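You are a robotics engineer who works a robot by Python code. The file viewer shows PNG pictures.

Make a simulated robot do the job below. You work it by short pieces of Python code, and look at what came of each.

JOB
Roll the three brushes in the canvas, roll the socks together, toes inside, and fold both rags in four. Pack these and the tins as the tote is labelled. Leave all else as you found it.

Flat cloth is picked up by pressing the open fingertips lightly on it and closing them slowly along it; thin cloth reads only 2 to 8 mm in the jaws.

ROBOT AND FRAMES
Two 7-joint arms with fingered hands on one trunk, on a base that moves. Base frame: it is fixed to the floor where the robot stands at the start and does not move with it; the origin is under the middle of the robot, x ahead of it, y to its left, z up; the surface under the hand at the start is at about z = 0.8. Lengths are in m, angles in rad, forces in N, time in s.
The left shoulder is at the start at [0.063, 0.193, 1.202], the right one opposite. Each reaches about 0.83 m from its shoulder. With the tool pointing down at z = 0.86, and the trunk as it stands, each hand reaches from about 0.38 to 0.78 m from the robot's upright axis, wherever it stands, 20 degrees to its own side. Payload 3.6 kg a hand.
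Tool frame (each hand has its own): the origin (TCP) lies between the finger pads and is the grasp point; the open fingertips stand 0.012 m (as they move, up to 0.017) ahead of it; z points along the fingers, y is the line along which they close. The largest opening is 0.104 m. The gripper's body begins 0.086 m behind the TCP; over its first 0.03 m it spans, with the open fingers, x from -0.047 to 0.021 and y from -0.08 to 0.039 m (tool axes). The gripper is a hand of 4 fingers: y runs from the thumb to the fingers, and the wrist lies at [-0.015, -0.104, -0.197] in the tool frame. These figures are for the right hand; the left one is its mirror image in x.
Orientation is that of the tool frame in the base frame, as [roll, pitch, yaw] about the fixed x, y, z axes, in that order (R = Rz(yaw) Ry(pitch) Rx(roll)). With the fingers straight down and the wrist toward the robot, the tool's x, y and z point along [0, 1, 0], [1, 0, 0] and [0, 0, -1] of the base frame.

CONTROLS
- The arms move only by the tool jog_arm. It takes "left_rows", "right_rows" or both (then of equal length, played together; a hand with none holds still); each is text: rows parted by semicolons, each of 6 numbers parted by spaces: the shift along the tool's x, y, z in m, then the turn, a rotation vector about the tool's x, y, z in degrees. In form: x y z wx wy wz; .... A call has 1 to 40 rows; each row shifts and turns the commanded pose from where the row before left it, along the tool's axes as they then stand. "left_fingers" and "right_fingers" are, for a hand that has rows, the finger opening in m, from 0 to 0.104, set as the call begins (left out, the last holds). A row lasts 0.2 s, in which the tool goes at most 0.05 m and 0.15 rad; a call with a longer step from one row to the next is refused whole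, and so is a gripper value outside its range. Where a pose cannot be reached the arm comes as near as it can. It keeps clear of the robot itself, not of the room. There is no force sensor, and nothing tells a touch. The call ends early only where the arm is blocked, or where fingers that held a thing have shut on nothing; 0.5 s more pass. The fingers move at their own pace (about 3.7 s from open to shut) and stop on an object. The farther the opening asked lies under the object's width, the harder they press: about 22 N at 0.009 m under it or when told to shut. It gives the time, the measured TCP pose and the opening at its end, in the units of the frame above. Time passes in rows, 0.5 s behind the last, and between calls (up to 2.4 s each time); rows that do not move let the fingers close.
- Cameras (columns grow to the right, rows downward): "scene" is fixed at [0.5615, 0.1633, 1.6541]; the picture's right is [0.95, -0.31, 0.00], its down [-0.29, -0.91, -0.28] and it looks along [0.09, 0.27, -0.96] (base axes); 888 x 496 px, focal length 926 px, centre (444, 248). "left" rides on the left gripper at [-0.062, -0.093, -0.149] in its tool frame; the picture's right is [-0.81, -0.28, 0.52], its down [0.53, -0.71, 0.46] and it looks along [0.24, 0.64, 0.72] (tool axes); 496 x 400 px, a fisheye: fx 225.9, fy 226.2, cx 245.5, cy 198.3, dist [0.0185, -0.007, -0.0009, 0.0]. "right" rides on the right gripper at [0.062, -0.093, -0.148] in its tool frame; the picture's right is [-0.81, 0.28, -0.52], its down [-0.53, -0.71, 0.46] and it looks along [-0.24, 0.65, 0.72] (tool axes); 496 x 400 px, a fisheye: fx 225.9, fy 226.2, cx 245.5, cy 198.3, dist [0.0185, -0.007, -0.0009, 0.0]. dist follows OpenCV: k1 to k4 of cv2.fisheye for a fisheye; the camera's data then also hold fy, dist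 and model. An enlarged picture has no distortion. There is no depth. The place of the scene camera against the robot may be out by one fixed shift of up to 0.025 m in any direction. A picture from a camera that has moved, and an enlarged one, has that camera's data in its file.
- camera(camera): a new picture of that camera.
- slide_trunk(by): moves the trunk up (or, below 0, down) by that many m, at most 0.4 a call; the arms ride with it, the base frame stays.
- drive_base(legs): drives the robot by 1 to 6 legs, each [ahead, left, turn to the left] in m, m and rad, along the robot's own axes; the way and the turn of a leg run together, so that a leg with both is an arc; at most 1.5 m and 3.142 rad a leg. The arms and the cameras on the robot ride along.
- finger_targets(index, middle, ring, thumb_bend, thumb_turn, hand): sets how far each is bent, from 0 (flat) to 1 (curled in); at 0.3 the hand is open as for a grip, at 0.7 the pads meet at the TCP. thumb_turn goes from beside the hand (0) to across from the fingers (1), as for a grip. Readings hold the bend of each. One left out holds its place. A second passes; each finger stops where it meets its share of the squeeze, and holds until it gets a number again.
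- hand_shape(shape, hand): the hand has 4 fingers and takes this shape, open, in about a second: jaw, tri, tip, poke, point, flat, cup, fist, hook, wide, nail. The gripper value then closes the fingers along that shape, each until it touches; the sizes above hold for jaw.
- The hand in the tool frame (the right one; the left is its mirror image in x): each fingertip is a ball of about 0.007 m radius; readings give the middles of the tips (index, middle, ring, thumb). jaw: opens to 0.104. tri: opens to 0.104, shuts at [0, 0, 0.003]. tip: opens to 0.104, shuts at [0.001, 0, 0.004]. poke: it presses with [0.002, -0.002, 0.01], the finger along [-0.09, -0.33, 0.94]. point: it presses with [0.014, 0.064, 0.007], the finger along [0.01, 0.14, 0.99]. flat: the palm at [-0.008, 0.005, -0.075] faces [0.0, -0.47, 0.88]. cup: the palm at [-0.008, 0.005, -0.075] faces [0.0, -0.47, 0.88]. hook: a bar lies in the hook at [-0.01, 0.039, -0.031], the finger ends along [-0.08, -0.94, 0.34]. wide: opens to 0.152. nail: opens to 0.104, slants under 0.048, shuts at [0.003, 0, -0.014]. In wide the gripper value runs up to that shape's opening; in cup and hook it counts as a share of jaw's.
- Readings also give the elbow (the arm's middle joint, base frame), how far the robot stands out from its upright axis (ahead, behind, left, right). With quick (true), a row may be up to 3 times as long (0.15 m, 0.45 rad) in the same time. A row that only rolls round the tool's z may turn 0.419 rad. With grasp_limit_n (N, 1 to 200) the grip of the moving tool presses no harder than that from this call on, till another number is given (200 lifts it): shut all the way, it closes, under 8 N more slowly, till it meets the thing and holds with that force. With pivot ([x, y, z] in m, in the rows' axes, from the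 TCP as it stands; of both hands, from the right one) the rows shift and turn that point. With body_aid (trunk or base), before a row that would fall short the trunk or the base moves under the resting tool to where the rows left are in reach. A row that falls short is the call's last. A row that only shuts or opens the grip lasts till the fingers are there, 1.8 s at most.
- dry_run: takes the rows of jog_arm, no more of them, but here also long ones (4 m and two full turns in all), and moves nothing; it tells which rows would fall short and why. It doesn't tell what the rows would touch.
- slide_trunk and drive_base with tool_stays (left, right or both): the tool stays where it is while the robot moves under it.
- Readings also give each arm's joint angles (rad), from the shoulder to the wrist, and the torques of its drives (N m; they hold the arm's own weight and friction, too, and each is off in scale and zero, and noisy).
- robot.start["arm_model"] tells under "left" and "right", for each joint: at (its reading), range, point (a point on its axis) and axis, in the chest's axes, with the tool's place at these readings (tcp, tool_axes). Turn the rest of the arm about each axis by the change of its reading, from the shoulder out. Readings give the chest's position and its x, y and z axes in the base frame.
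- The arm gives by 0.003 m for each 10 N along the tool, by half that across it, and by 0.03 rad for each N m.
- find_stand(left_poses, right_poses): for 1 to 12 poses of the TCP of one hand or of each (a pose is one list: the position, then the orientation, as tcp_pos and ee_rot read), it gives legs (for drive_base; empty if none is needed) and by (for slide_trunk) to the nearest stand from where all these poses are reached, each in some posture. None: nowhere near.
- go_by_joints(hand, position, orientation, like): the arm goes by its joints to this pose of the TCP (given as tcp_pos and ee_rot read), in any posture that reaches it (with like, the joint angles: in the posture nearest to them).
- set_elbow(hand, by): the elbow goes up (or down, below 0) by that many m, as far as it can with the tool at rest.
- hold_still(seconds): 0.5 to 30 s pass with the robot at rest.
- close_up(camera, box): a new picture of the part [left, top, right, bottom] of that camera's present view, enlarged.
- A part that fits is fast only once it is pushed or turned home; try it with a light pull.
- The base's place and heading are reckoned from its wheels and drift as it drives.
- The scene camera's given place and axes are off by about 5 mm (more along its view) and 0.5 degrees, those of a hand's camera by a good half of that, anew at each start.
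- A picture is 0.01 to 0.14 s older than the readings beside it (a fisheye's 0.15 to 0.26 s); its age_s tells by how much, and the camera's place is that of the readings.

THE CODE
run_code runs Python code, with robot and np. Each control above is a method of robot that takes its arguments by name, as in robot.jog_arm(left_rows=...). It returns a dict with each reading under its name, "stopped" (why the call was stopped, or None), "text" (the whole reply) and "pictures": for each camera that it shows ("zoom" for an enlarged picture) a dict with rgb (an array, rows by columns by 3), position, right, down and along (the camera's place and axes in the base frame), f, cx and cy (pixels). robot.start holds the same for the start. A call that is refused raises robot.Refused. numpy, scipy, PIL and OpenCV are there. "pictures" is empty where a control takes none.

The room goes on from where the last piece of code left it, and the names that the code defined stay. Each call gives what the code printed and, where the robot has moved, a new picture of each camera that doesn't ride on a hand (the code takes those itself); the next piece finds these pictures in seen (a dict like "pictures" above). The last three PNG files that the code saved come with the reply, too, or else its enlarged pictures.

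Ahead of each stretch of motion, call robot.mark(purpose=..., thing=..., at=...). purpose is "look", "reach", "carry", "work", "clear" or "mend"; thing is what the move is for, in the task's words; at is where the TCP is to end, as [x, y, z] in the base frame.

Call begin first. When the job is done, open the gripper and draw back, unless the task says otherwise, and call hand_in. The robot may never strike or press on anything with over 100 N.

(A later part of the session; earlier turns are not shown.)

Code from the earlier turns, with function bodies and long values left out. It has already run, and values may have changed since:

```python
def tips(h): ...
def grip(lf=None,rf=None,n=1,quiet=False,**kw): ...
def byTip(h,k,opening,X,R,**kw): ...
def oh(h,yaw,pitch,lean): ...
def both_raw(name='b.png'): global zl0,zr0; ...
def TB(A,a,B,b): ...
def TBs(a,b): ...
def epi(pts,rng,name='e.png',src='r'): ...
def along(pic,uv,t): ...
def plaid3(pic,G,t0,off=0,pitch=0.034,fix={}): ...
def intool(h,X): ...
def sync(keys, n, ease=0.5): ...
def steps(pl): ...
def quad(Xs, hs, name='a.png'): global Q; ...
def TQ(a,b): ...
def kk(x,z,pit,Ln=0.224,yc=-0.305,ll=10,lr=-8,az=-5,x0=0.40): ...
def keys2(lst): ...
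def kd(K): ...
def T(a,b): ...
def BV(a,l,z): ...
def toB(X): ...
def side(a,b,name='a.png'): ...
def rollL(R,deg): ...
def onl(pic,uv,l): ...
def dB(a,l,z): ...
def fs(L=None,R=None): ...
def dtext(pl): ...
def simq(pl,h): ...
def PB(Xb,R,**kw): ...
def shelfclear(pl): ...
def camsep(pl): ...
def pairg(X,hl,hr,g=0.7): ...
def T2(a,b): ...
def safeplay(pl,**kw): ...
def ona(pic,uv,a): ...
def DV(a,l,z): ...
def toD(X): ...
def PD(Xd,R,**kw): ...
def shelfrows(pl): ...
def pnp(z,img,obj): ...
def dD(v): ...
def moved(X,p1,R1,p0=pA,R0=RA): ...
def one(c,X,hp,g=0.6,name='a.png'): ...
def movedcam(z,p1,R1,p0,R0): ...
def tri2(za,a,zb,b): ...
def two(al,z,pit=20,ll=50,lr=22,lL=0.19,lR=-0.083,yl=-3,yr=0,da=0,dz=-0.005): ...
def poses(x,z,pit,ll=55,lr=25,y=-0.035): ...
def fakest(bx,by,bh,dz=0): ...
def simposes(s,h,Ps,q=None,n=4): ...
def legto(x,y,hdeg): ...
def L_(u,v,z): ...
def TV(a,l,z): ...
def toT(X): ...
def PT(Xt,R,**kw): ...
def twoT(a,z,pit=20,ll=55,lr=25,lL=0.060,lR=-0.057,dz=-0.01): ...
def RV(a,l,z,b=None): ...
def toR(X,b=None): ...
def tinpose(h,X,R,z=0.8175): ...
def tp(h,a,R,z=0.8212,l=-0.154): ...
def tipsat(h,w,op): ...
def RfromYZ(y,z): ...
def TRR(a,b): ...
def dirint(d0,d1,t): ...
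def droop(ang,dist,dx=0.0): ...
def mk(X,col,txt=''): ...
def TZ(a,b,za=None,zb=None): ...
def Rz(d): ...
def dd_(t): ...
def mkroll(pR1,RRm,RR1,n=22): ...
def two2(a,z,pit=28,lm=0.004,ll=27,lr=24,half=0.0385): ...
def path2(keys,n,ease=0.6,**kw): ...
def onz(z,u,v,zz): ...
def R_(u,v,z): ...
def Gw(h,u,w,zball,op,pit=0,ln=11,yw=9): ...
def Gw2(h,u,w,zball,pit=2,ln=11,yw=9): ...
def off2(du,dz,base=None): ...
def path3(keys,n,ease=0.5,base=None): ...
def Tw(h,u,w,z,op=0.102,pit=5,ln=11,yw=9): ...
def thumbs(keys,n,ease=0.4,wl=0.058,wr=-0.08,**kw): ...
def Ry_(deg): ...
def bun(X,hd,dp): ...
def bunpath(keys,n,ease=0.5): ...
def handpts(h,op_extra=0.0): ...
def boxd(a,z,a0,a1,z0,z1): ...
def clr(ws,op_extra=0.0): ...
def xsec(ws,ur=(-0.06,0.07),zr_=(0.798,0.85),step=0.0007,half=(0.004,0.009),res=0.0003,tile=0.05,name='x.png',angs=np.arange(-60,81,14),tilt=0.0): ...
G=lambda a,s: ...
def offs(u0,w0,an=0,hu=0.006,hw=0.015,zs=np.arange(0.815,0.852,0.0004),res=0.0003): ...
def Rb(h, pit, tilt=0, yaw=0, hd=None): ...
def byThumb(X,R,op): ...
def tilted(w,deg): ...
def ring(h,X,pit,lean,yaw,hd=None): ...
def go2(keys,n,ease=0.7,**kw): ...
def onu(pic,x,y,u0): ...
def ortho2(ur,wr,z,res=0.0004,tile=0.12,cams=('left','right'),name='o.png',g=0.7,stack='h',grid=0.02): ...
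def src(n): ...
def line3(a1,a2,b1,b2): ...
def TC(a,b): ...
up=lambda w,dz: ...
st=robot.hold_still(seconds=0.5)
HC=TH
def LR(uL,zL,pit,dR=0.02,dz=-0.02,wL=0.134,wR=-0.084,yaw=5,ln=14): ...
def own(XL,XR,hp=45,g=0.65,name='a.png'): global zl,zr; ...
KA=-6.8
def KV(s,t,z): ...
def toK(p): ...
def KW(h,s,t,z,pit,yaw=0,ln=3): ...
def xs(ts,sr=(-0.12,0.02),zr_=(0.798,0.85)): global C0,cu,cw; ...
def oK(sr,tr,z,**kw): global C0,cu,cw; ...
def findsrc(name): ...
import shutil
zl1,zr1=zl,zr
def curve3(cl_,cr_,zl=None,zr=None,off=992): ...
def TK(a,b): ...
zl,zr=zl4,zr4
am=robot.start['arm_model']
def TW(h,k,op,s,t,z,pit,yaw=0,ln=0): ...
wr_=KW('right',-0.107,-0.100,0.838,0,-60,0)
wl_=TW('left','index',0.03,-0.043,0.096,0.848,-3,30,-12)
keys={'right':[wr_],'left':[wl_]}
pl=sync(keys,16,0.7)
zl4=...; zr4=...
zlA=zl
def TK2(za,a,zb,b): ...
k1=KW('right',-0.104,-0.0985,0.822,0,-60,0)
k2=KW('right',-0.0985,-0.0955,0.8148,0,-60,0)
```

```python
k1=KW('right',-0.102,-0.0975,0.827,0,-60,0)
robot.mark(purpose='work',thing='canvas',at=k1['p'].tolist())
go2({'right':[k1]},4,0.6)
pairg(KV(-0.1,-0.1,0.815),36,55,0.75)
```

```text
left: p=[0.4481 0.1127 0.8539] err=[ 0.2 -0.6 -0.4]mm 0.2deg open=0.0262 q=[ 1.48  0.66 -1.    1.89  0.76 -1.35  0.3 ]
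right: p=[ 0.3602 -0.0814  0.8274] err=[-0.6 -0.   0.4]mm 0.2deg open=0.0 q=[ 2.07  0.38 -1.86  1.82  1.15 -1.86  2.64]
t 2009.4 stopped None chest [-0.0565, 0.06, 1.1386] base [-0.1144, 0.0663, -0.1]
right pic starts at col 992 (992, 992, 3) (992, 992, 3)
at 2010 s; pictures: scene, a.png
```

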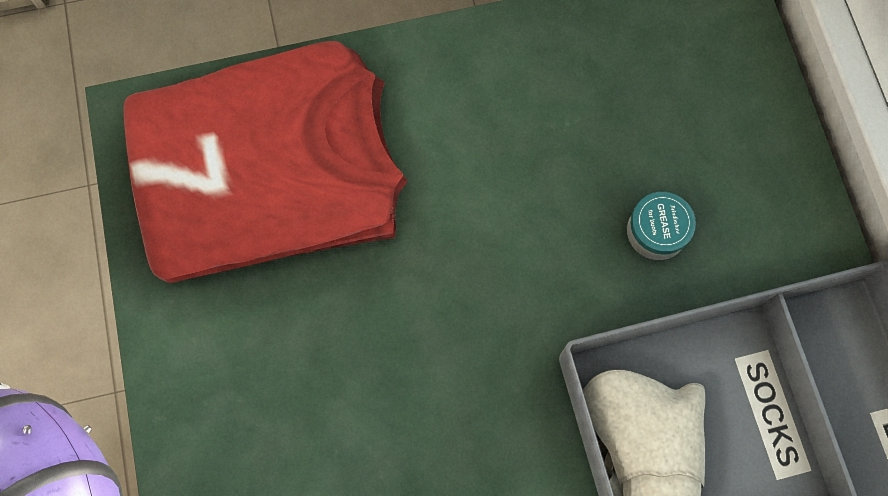

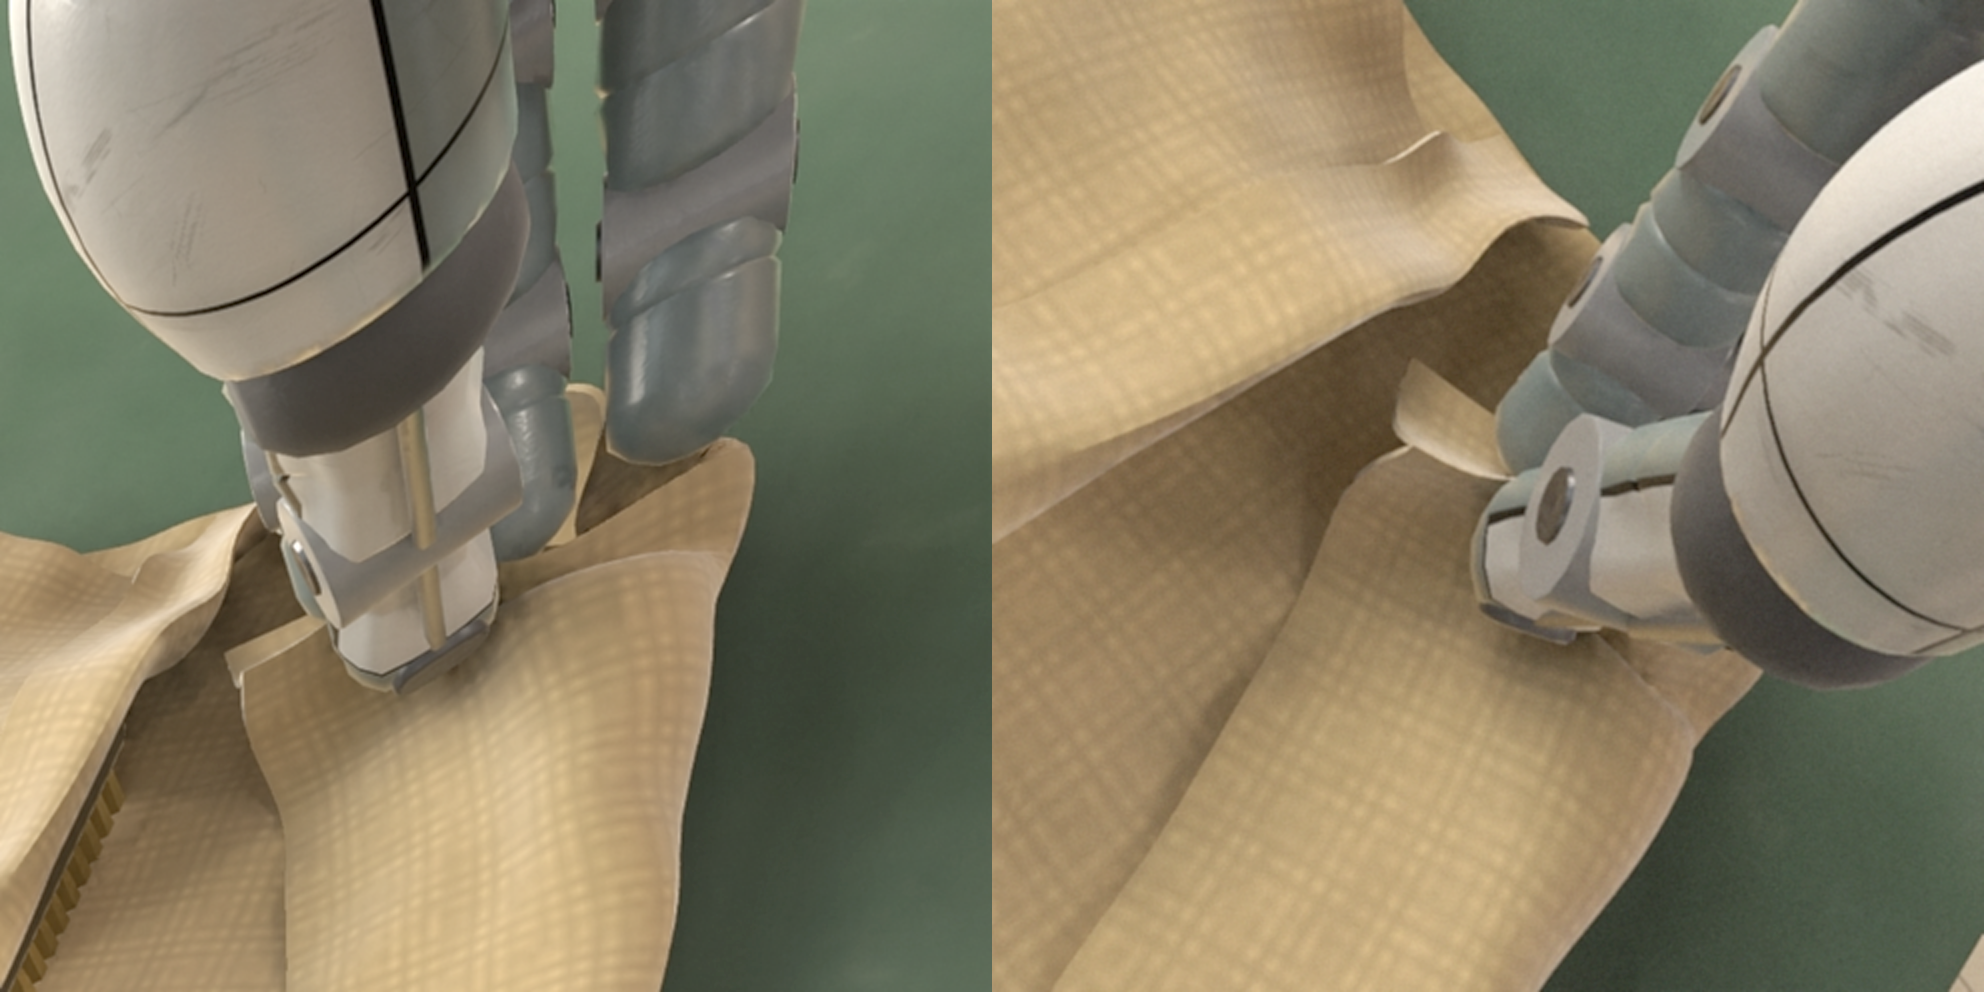

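```python
k1=KW('right',-0.125,-0.113,0.852,0,-45,0)
print(camsep(sync({'right':[k1]},8,0.6)))
robot.mark(purpose='work',thing='canvas',at=k1['p'].tolist())
go2({'right':[k1]},8,0.6)
pairg(KV(-0.11,-0.1,0.825),50,75,0.75)
```

```text
0.08551435967971419
left: p=[0.448  0.1128 0.8534] err=[ 0.1 -0.5 -0.9]mm 0.2deg open=0.0262 q=[ 1.48  0.65 -1.    1.88  0.75 -1.35  0.3 ]
right: p=[ 0.3343 -0.091   0.8521] err=[-0.7  0.4  0.1]mm 0.4deg open=0.0 q=[ 2.14  0.49 -1.89  2.07  1.07 -1.82  2.51]
t 2011.5 stopped None chest [-0.057, 0.06, 1.1414] base [-0.1144, 0.0663, -0.1]
right pic starts at col 992 (992, 992, 3) (992, 992, 3)
at 2011 s; pictures: scene, a.png
```

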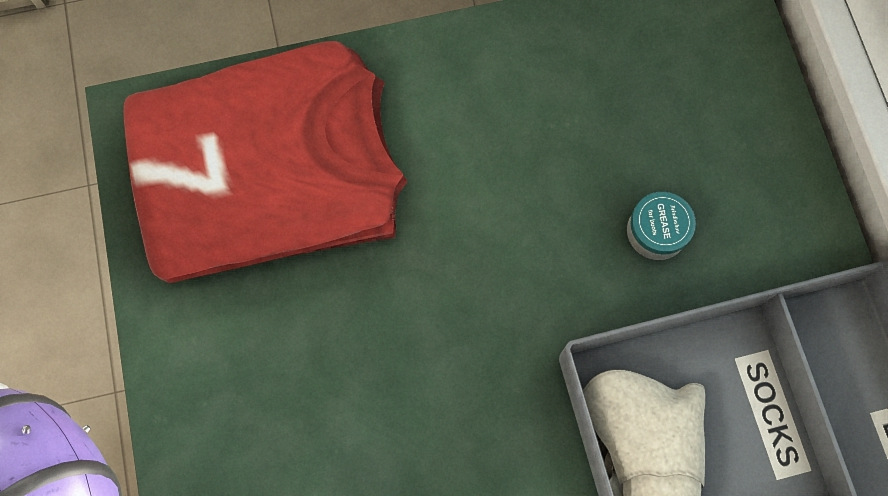

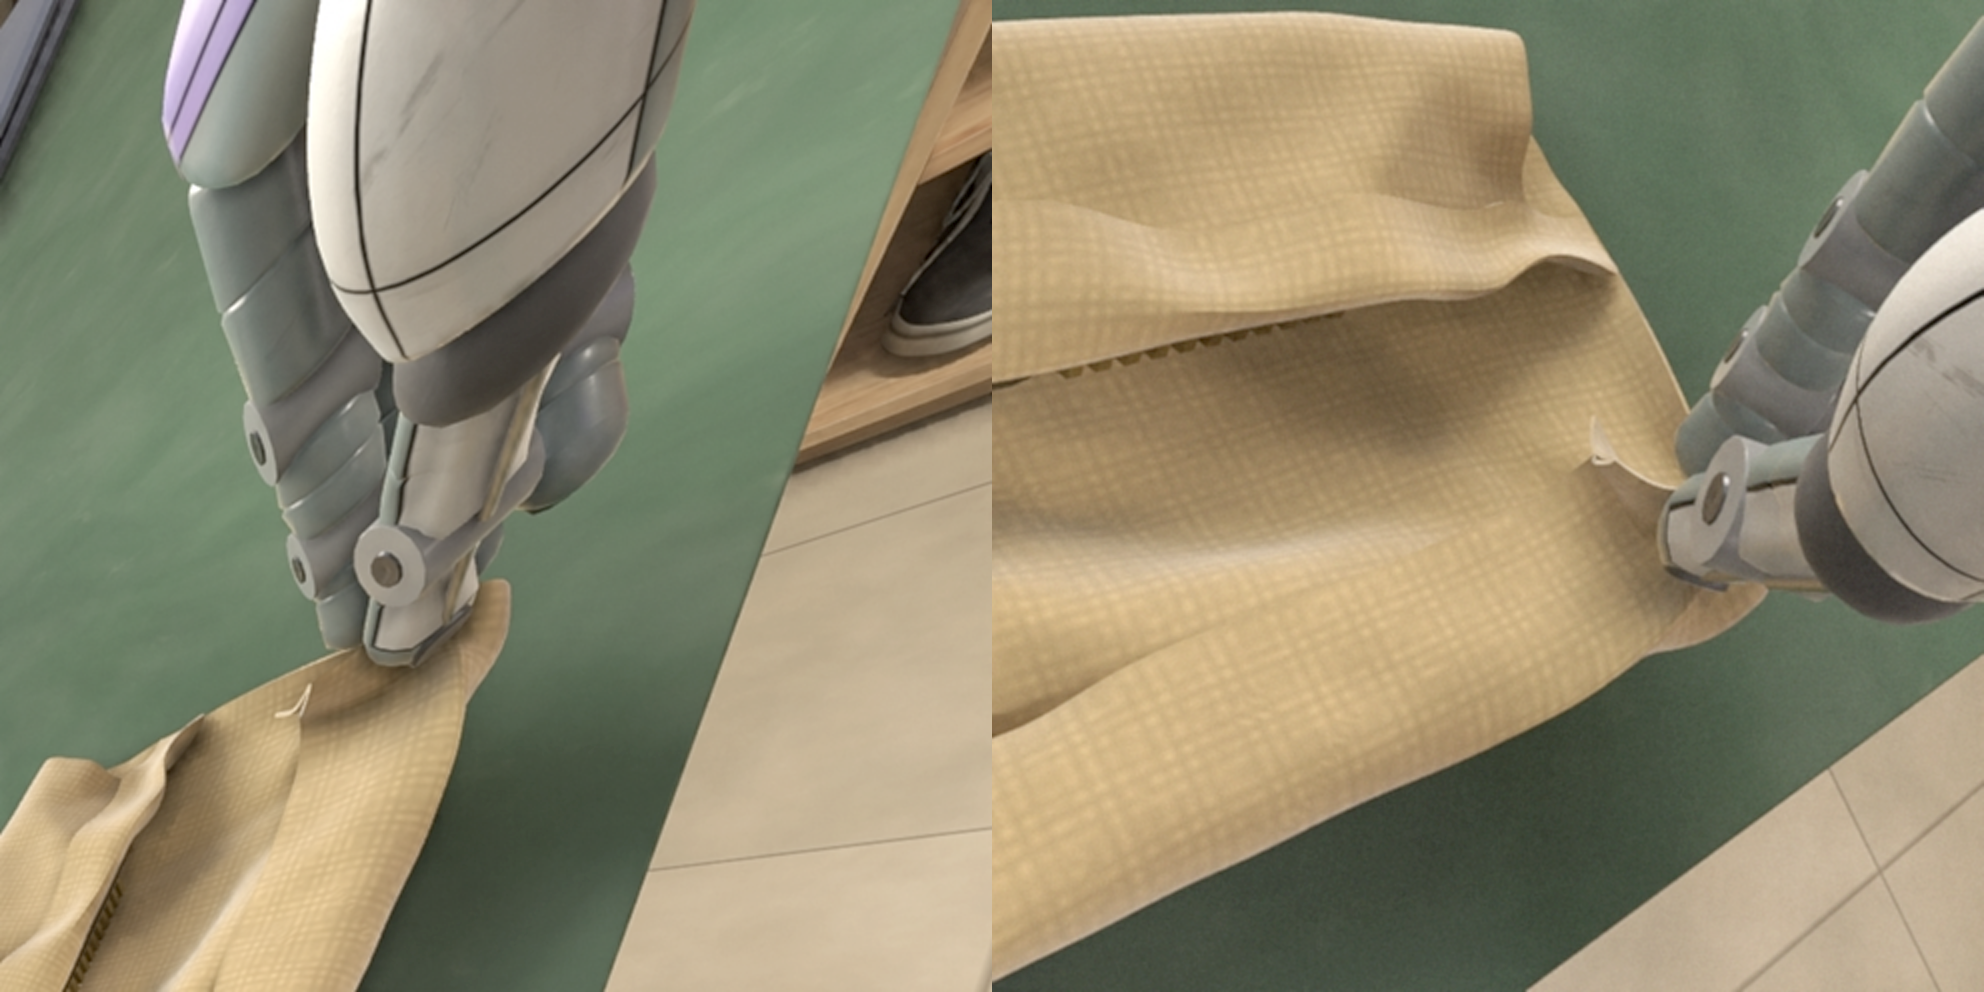

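```python
zl6,zr6=zl,zr
TK((305,700),(1597,440)); TK((203,716),(1617,272))
both_raw()
pairg(KV(-0.115,-0.11,0.84),26,36,0.75)
```

```text
[-0.1147 -0.1021  0.8404] [0.0003 0.0003]
[-0.0806 -0.1308  0.8199] [0.001 0.001]
right pic starts at col 992 (992, 992, 3) (992, 992, 3)
at 2011 s; pictures: b.png, a.png
```

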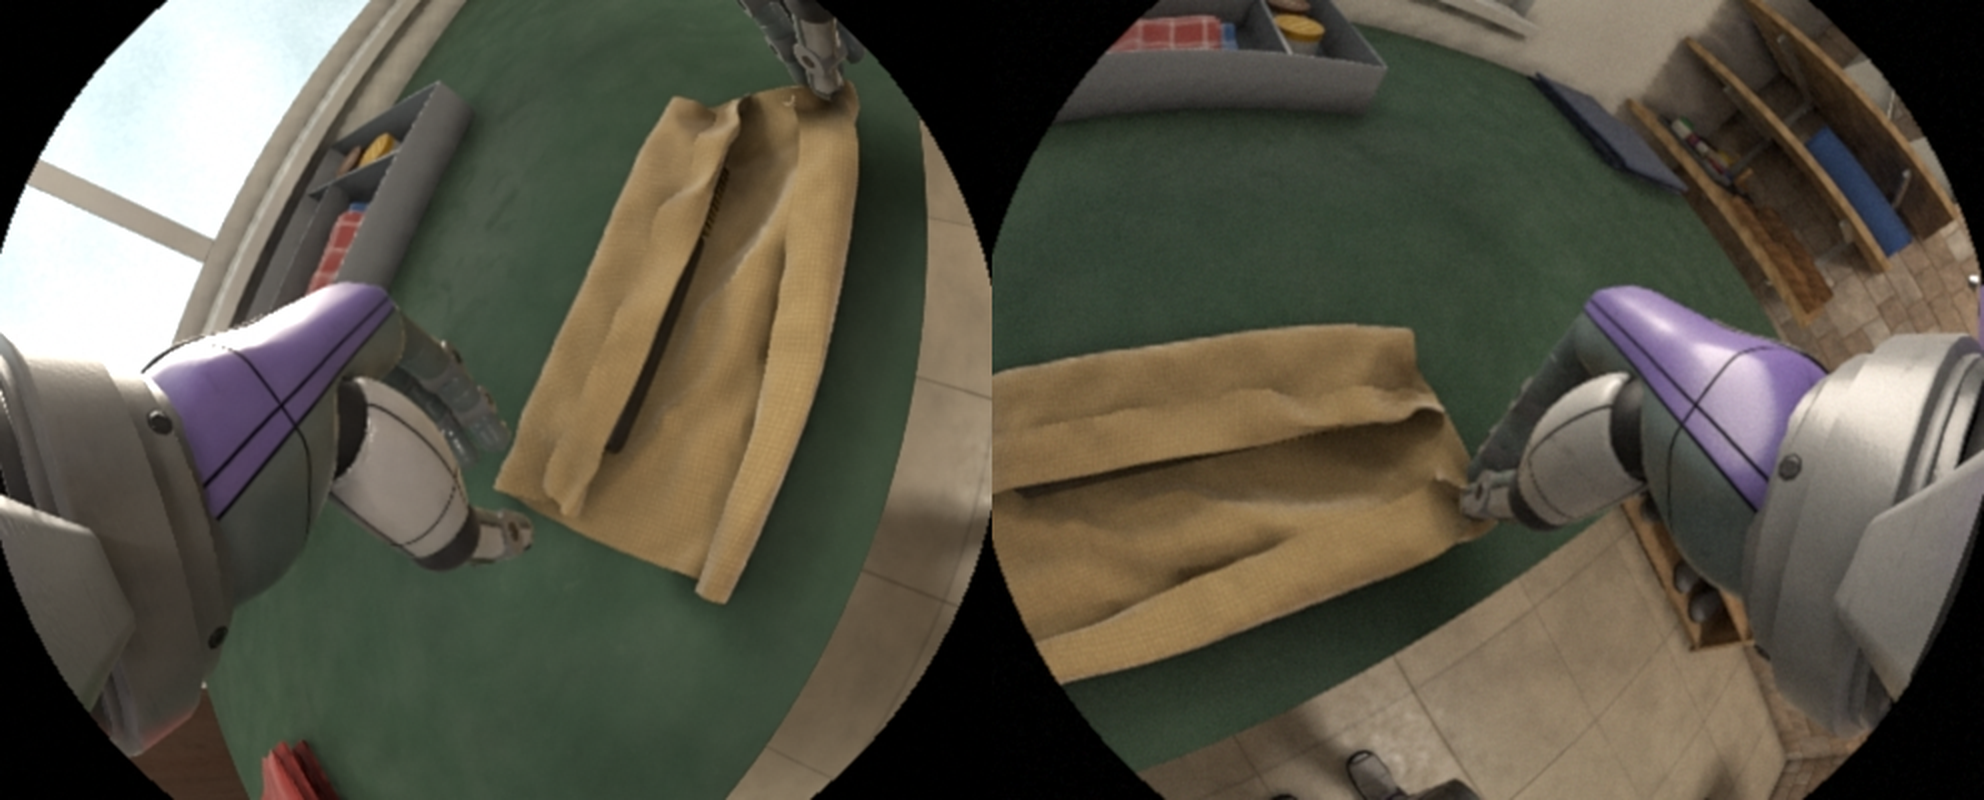

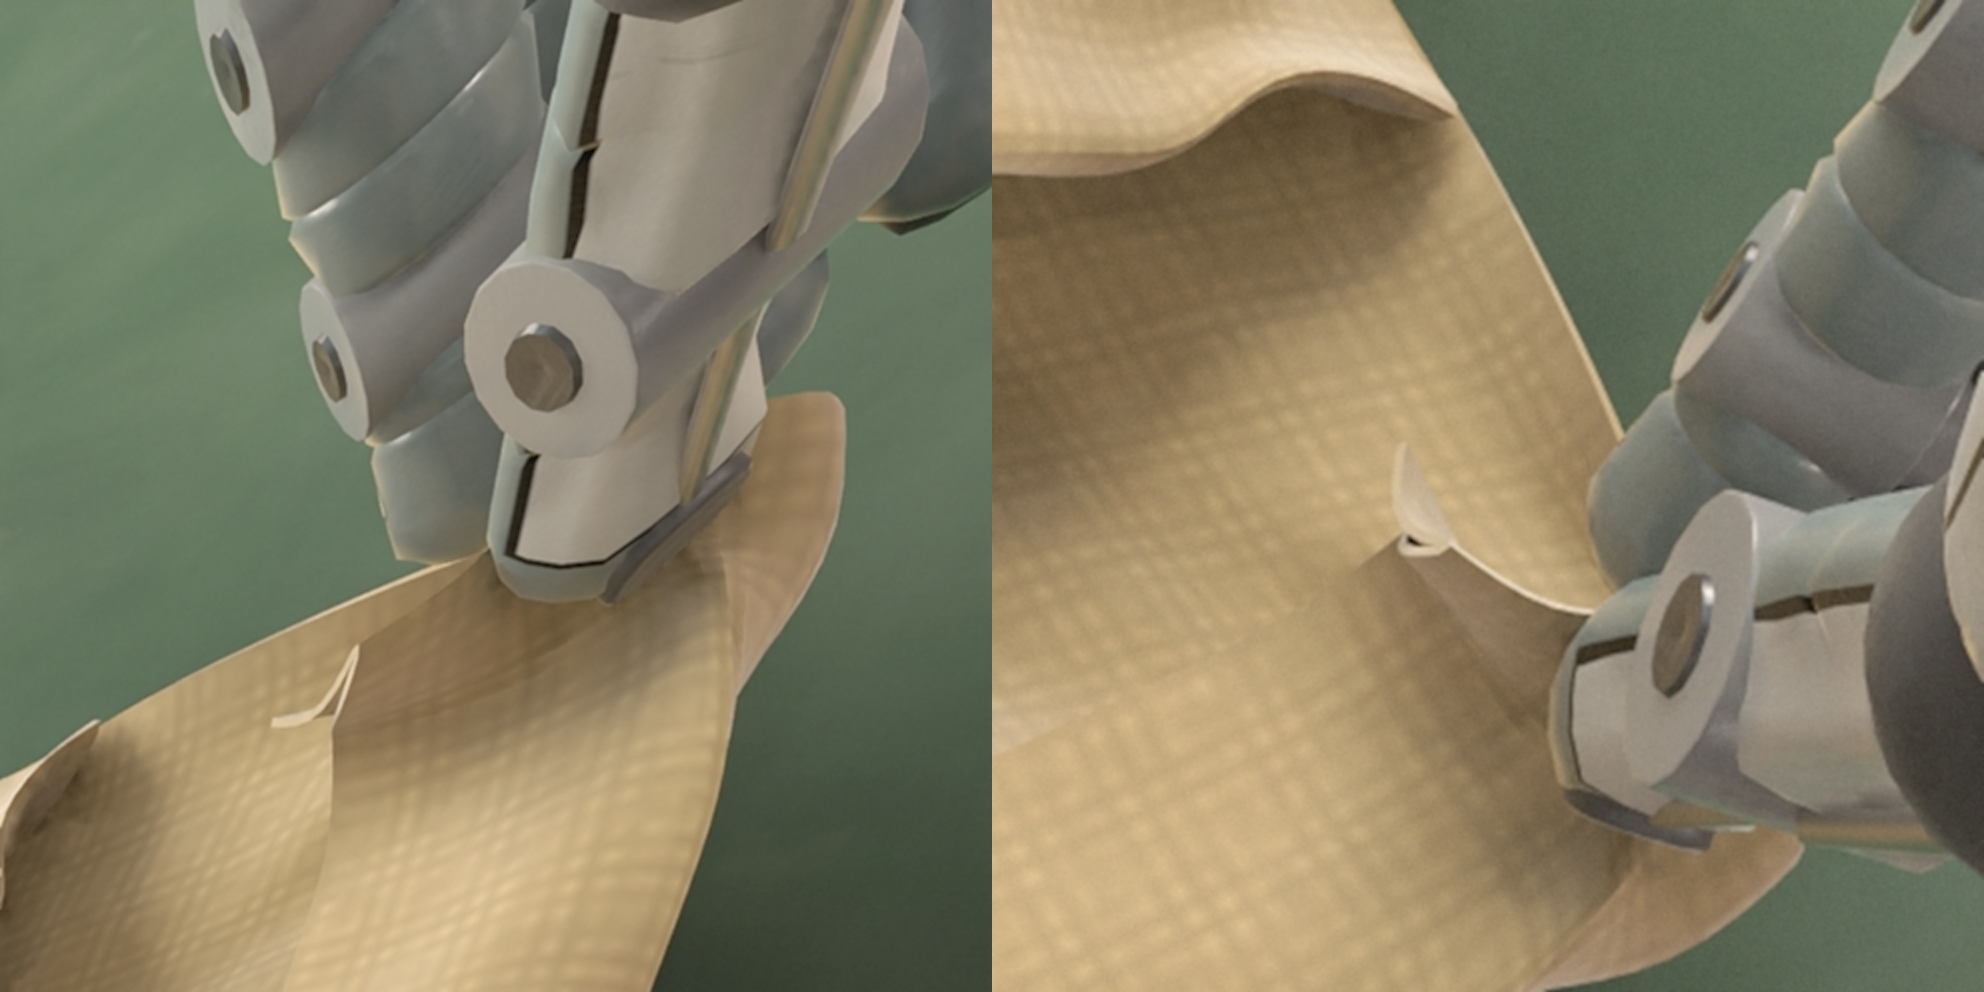

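```python
op=0.0262
P=[(-0.0425,0.097,0.832),(-0.0415,0.097,0.8178),(-0.049,0.097,0.817),(-0.0555,0.096,0.823),(-0.065,0.094,0.833)]
ks_=[TW('left','index',op,*p,-3,30,-12) for p in P]
print(camsep(sync({'left':ks_},20,0.3)))
robot.mark(purpose='work',thing='canvas',at=ks_[-1]['p'].tolist())
go2({'left':ks_},20,0.3)
zA=one('left',KV(-0.065,0.07,0.825),75,0.75)
```

```text
0.08569619256845014
left: p=[0.4279 0.1147 0.8384] err=[ 0.6 -0.2 -0.8]mm 0.2deg open=0.0262 q=[ 1.44  0.69 -1.03  1.96  0.72 -1.34  0.35]
right: p=[ 0.3343 -0.0912  0.8522] err=[-0.7  0.2  0.2]mm 0.3deg open=0.0 q=[ 2.15  0.5  -1.88  2.08  1.08 -1.82  2.5 ]
t 2015.7 stopped None chest [-0.0566, 0.06, 1.1388] base [-0.1144, 0.0663, -0.1]
at 2016 s; pictures: scene, a.png
```

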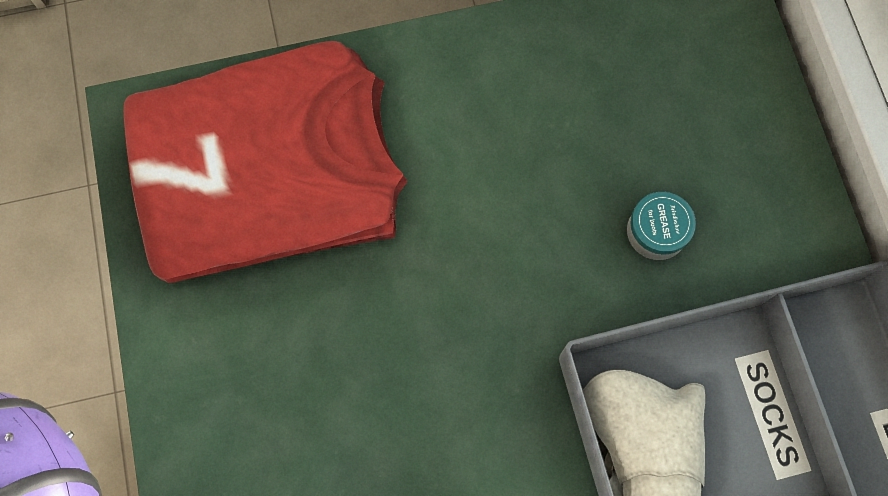

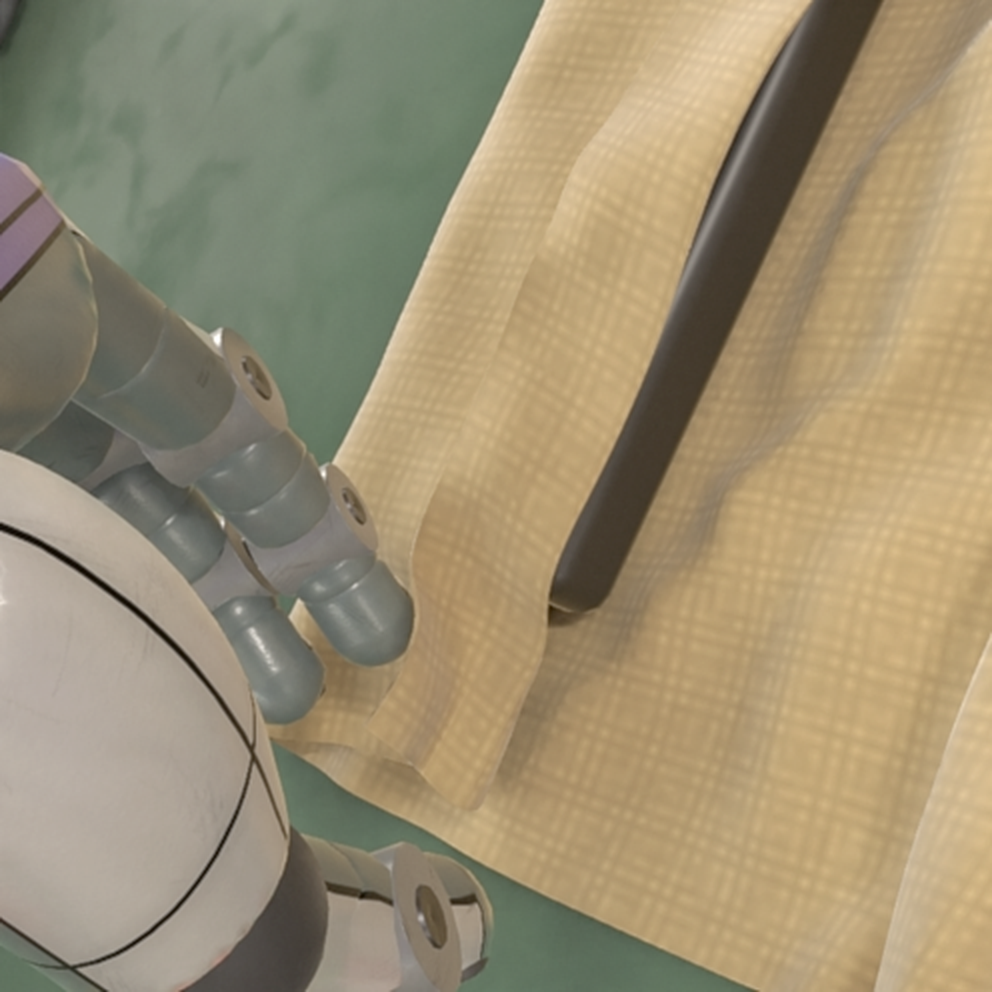

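```python
zB=one('left',KV(-0.065,0.095,0.82),36,0.8,name='a1.png')
pairg(KV(-0.06,0.03,0.825),60,60,0.8)
both_raw()
```

```text
right pic starts at col 992 (992, 992, 3) (992, 992, 3)
at 2016 s; pictures: a1.png, a.png, b.png
```

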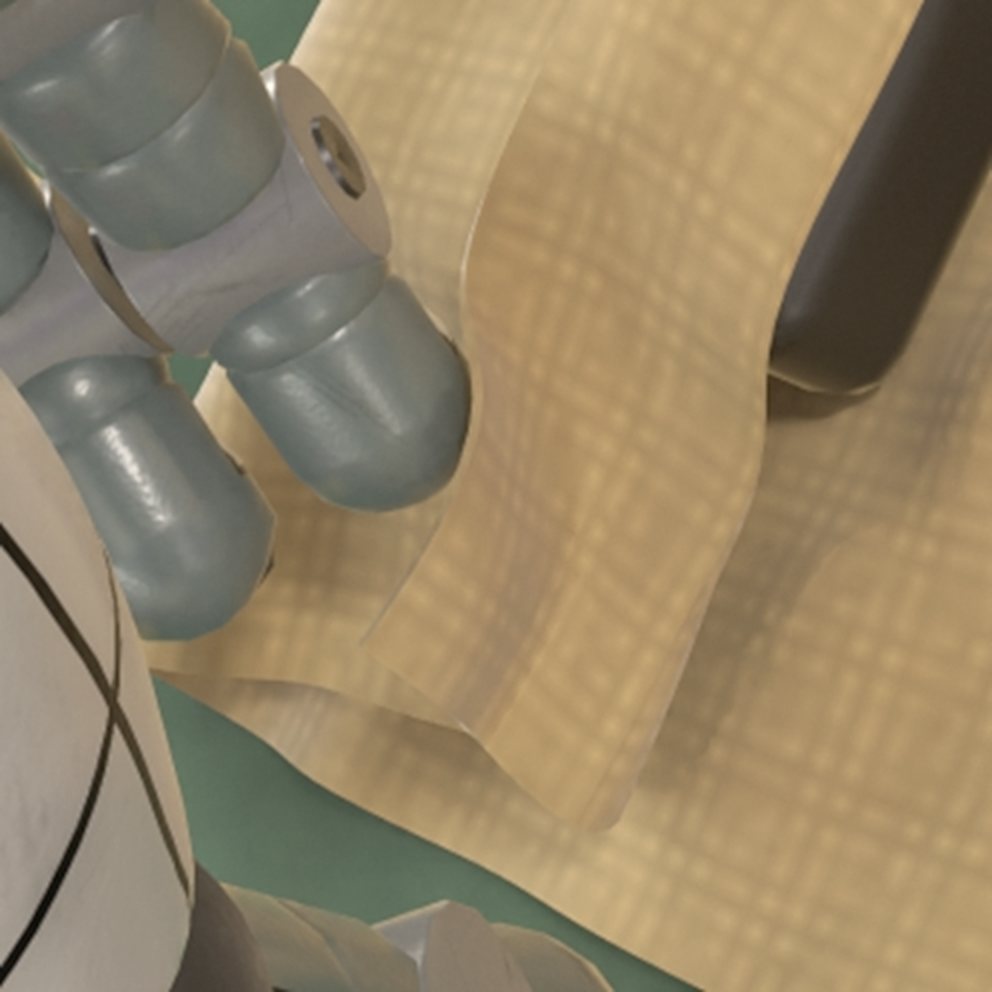

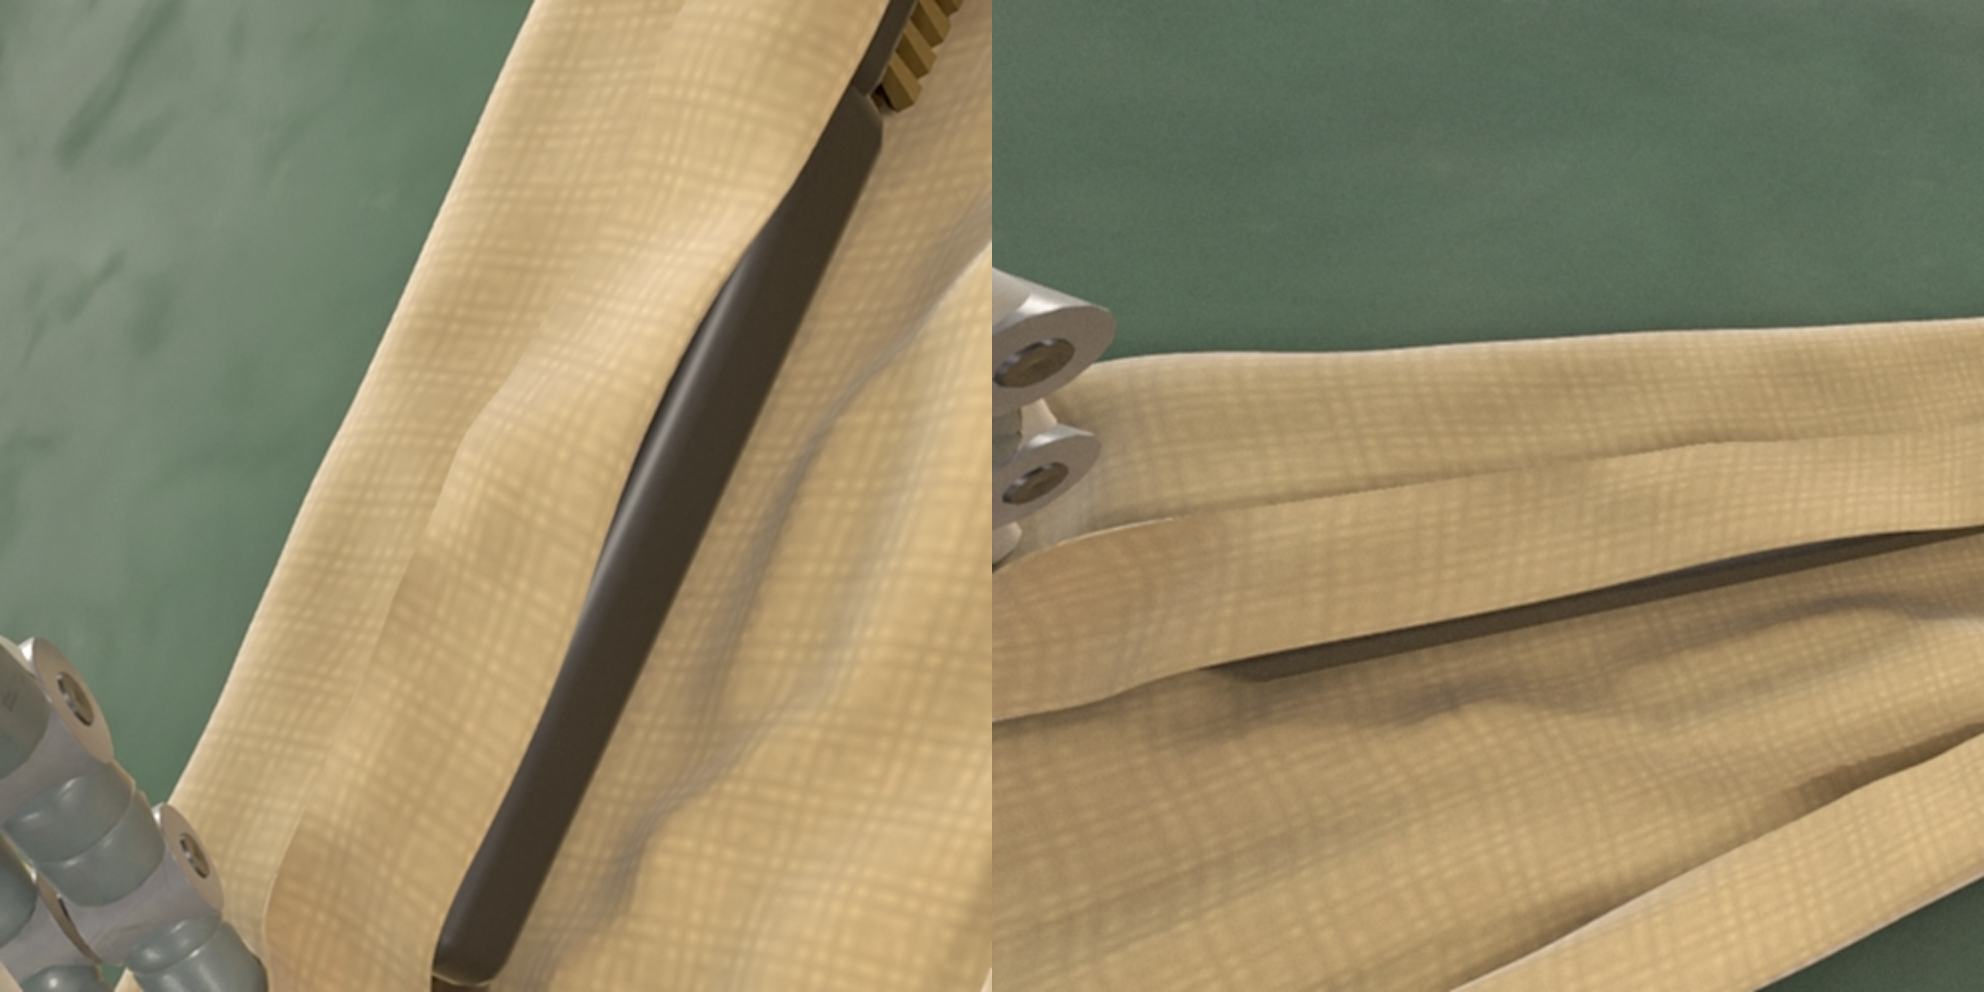

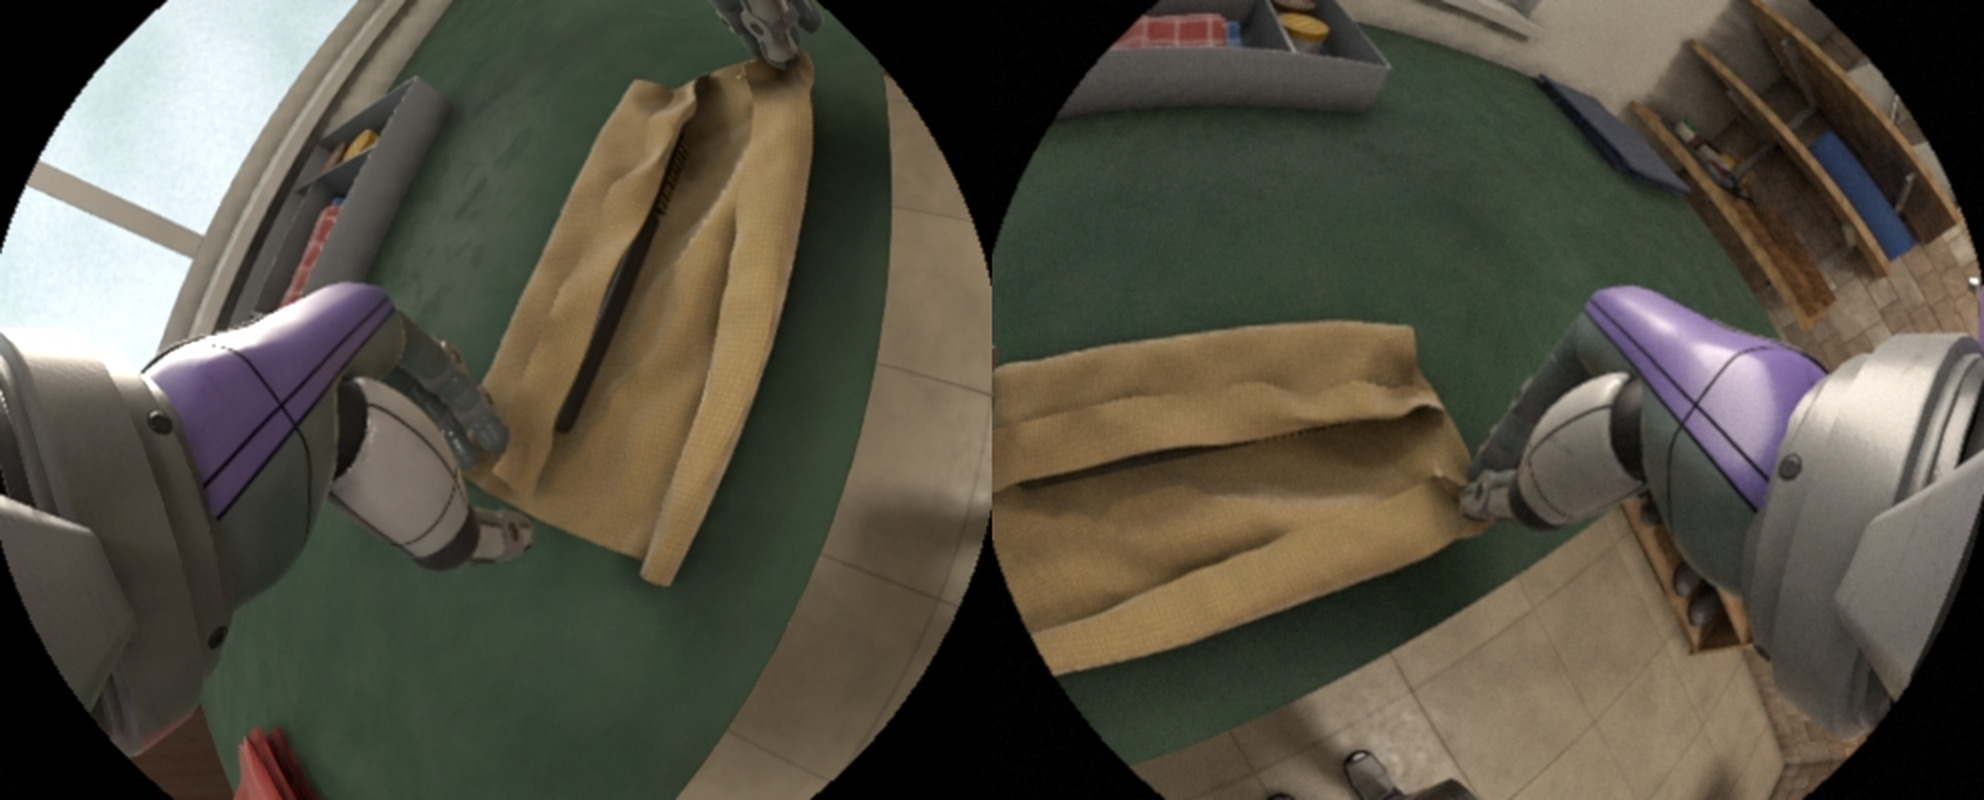

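```python
P=[(-0.076,0.090,0.8335),(-0.087,0.080,0.831)]
ks_=[TW('left','index',op,*p,-3,33,-12) for p in P]
print(camsep(sync({'left':ks_},20,0.3)))
robot.mark(purpose='work',thing='canvas',at=ks_[-1]['p'].tolist())
go2({'left':ks_},8,0.3)
pairg(KV(-0.07,0.04,0.825),75,70,0.8)
```

```text
0.09602864237239185
left: p=[0.4041 0.1058 0.8363] err=[ 0.4 -0.8 -0.9]mm 0.2deg open=0.0262 q=[ 1.42  0.7  -1.04  2.04  0.71 -1.35  0.36]
right: p=[ 0.3343 -0.0912  0.8521] err=[-0.7  0.2  0.1]mm 0.3deg open=0.0 q=[ 2.15  0.5  -1.88  2.08  1.08 -1.82  2.5 ]
t 2017.6 stopped None chest [-0.0565, 0.0599, 1.1388] base [-0.1144, 0.0663, -0.1]
right pic starts at col 992 (992, 992, 3) (992, 992, 3)
at 2018 s; pictures: scene, a.png
```

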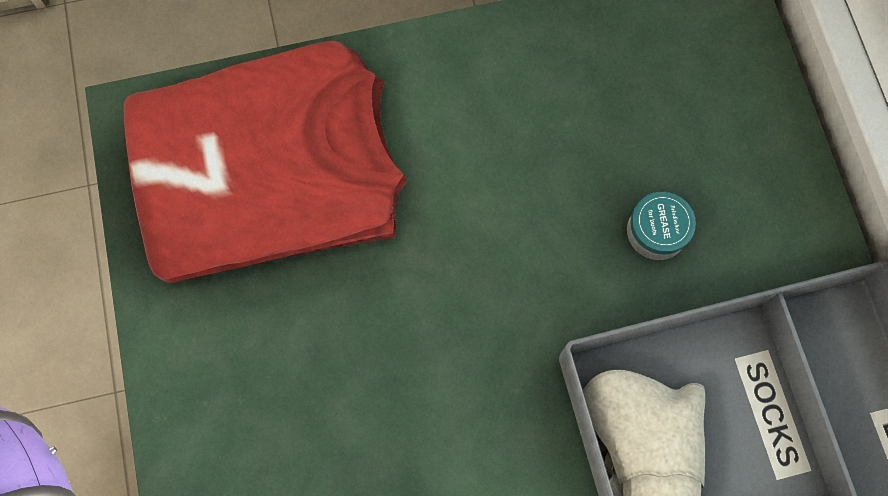

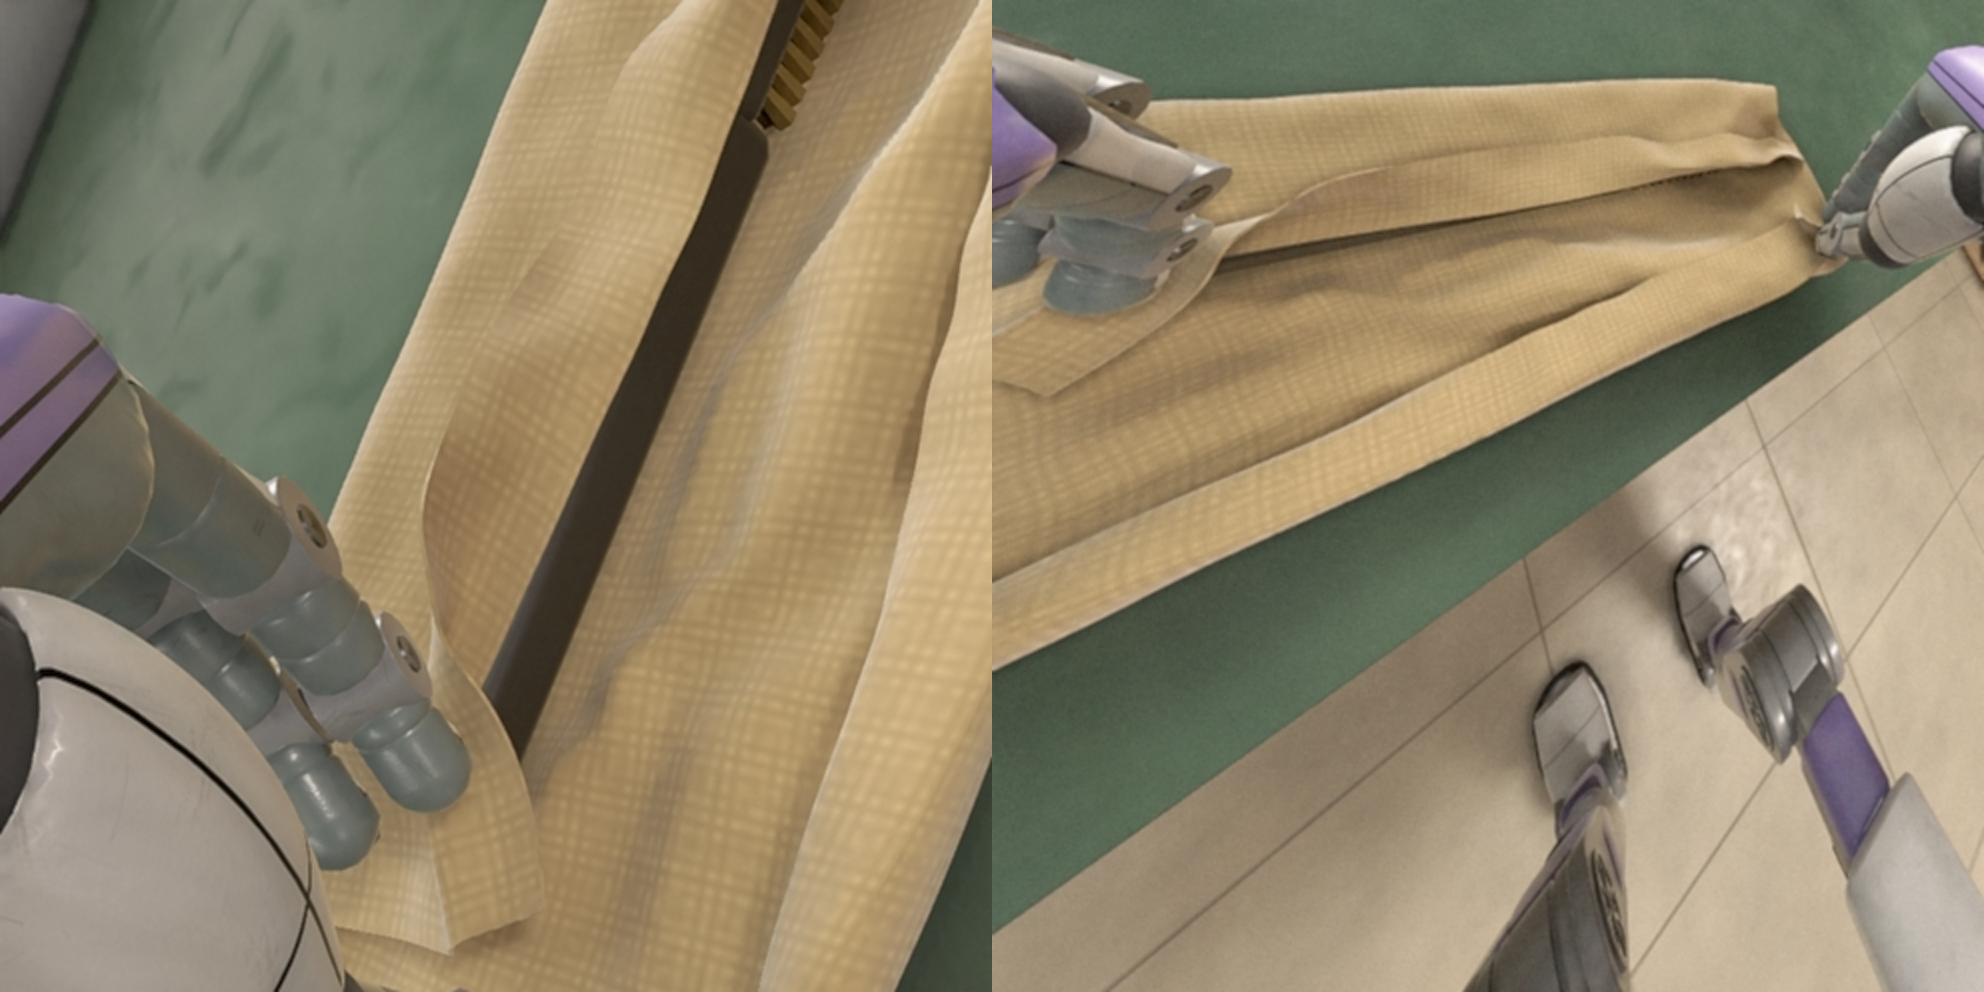

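```python
P=[(-0.081,0.06,0.833,40),(-0.079,0.03,0.834,48),(-0.080,0.005,0.834,55)]
kl=[TW('left','index',op,*p[:3],-3,p[3],-15) for p in P]
kr=[KW('right',-0.125,-0.115,0.852,0,y_,0) for y_ in (-35,-25,-15)]
keys={'left':kl,'right':kr}; print(camsep(sync(keys,16,0.4)))
print(np.round([toK(x) for x in tipsat('left',kl[-1],op)],4))
if camsep(sync(keys,16,0.4))>0.07:
    robot.mark(purpose='work',thing='canvas',at=kl[-1]['p'].tolist())
    go2(keys,16,0.4)
pairg(KV(-0.07,-0.02,0.825),95,85,0.8)
```

```text
0.07670404526757325
[[-0.08    0.005   0.834 ]
 [-0.0664  0.0142  0.8384]
 [-0.0536  0.0227  0.8466]
 [-0.099   0.0418  0.8387]]
left: p=[0.4016 0.034  0.8399] err=[ 0.2 -0.4 -0.6]mm 0.3deg open=0.0262 q=[ 1.5   0.56 -1.11  1.93  0.83 -1.25  0.02]
right: p=[ 0.3338 -0.0943  0.8521] err=[-0.7 -0.9  0.1]mm 0.1deg open=0.0 q=[ 2.22  0.66 -1.98  2.25  0.83 -1.55  2.09]
t 2021.3 stopped None chest [-0.0565, 0.06, 1.1387] base [-0.1144, 0.0663, -0.1]
right pic starts at col 992 (992, 992, 3) (992, 992, 3)
at 2022 s; pictures: scene, a.png
```

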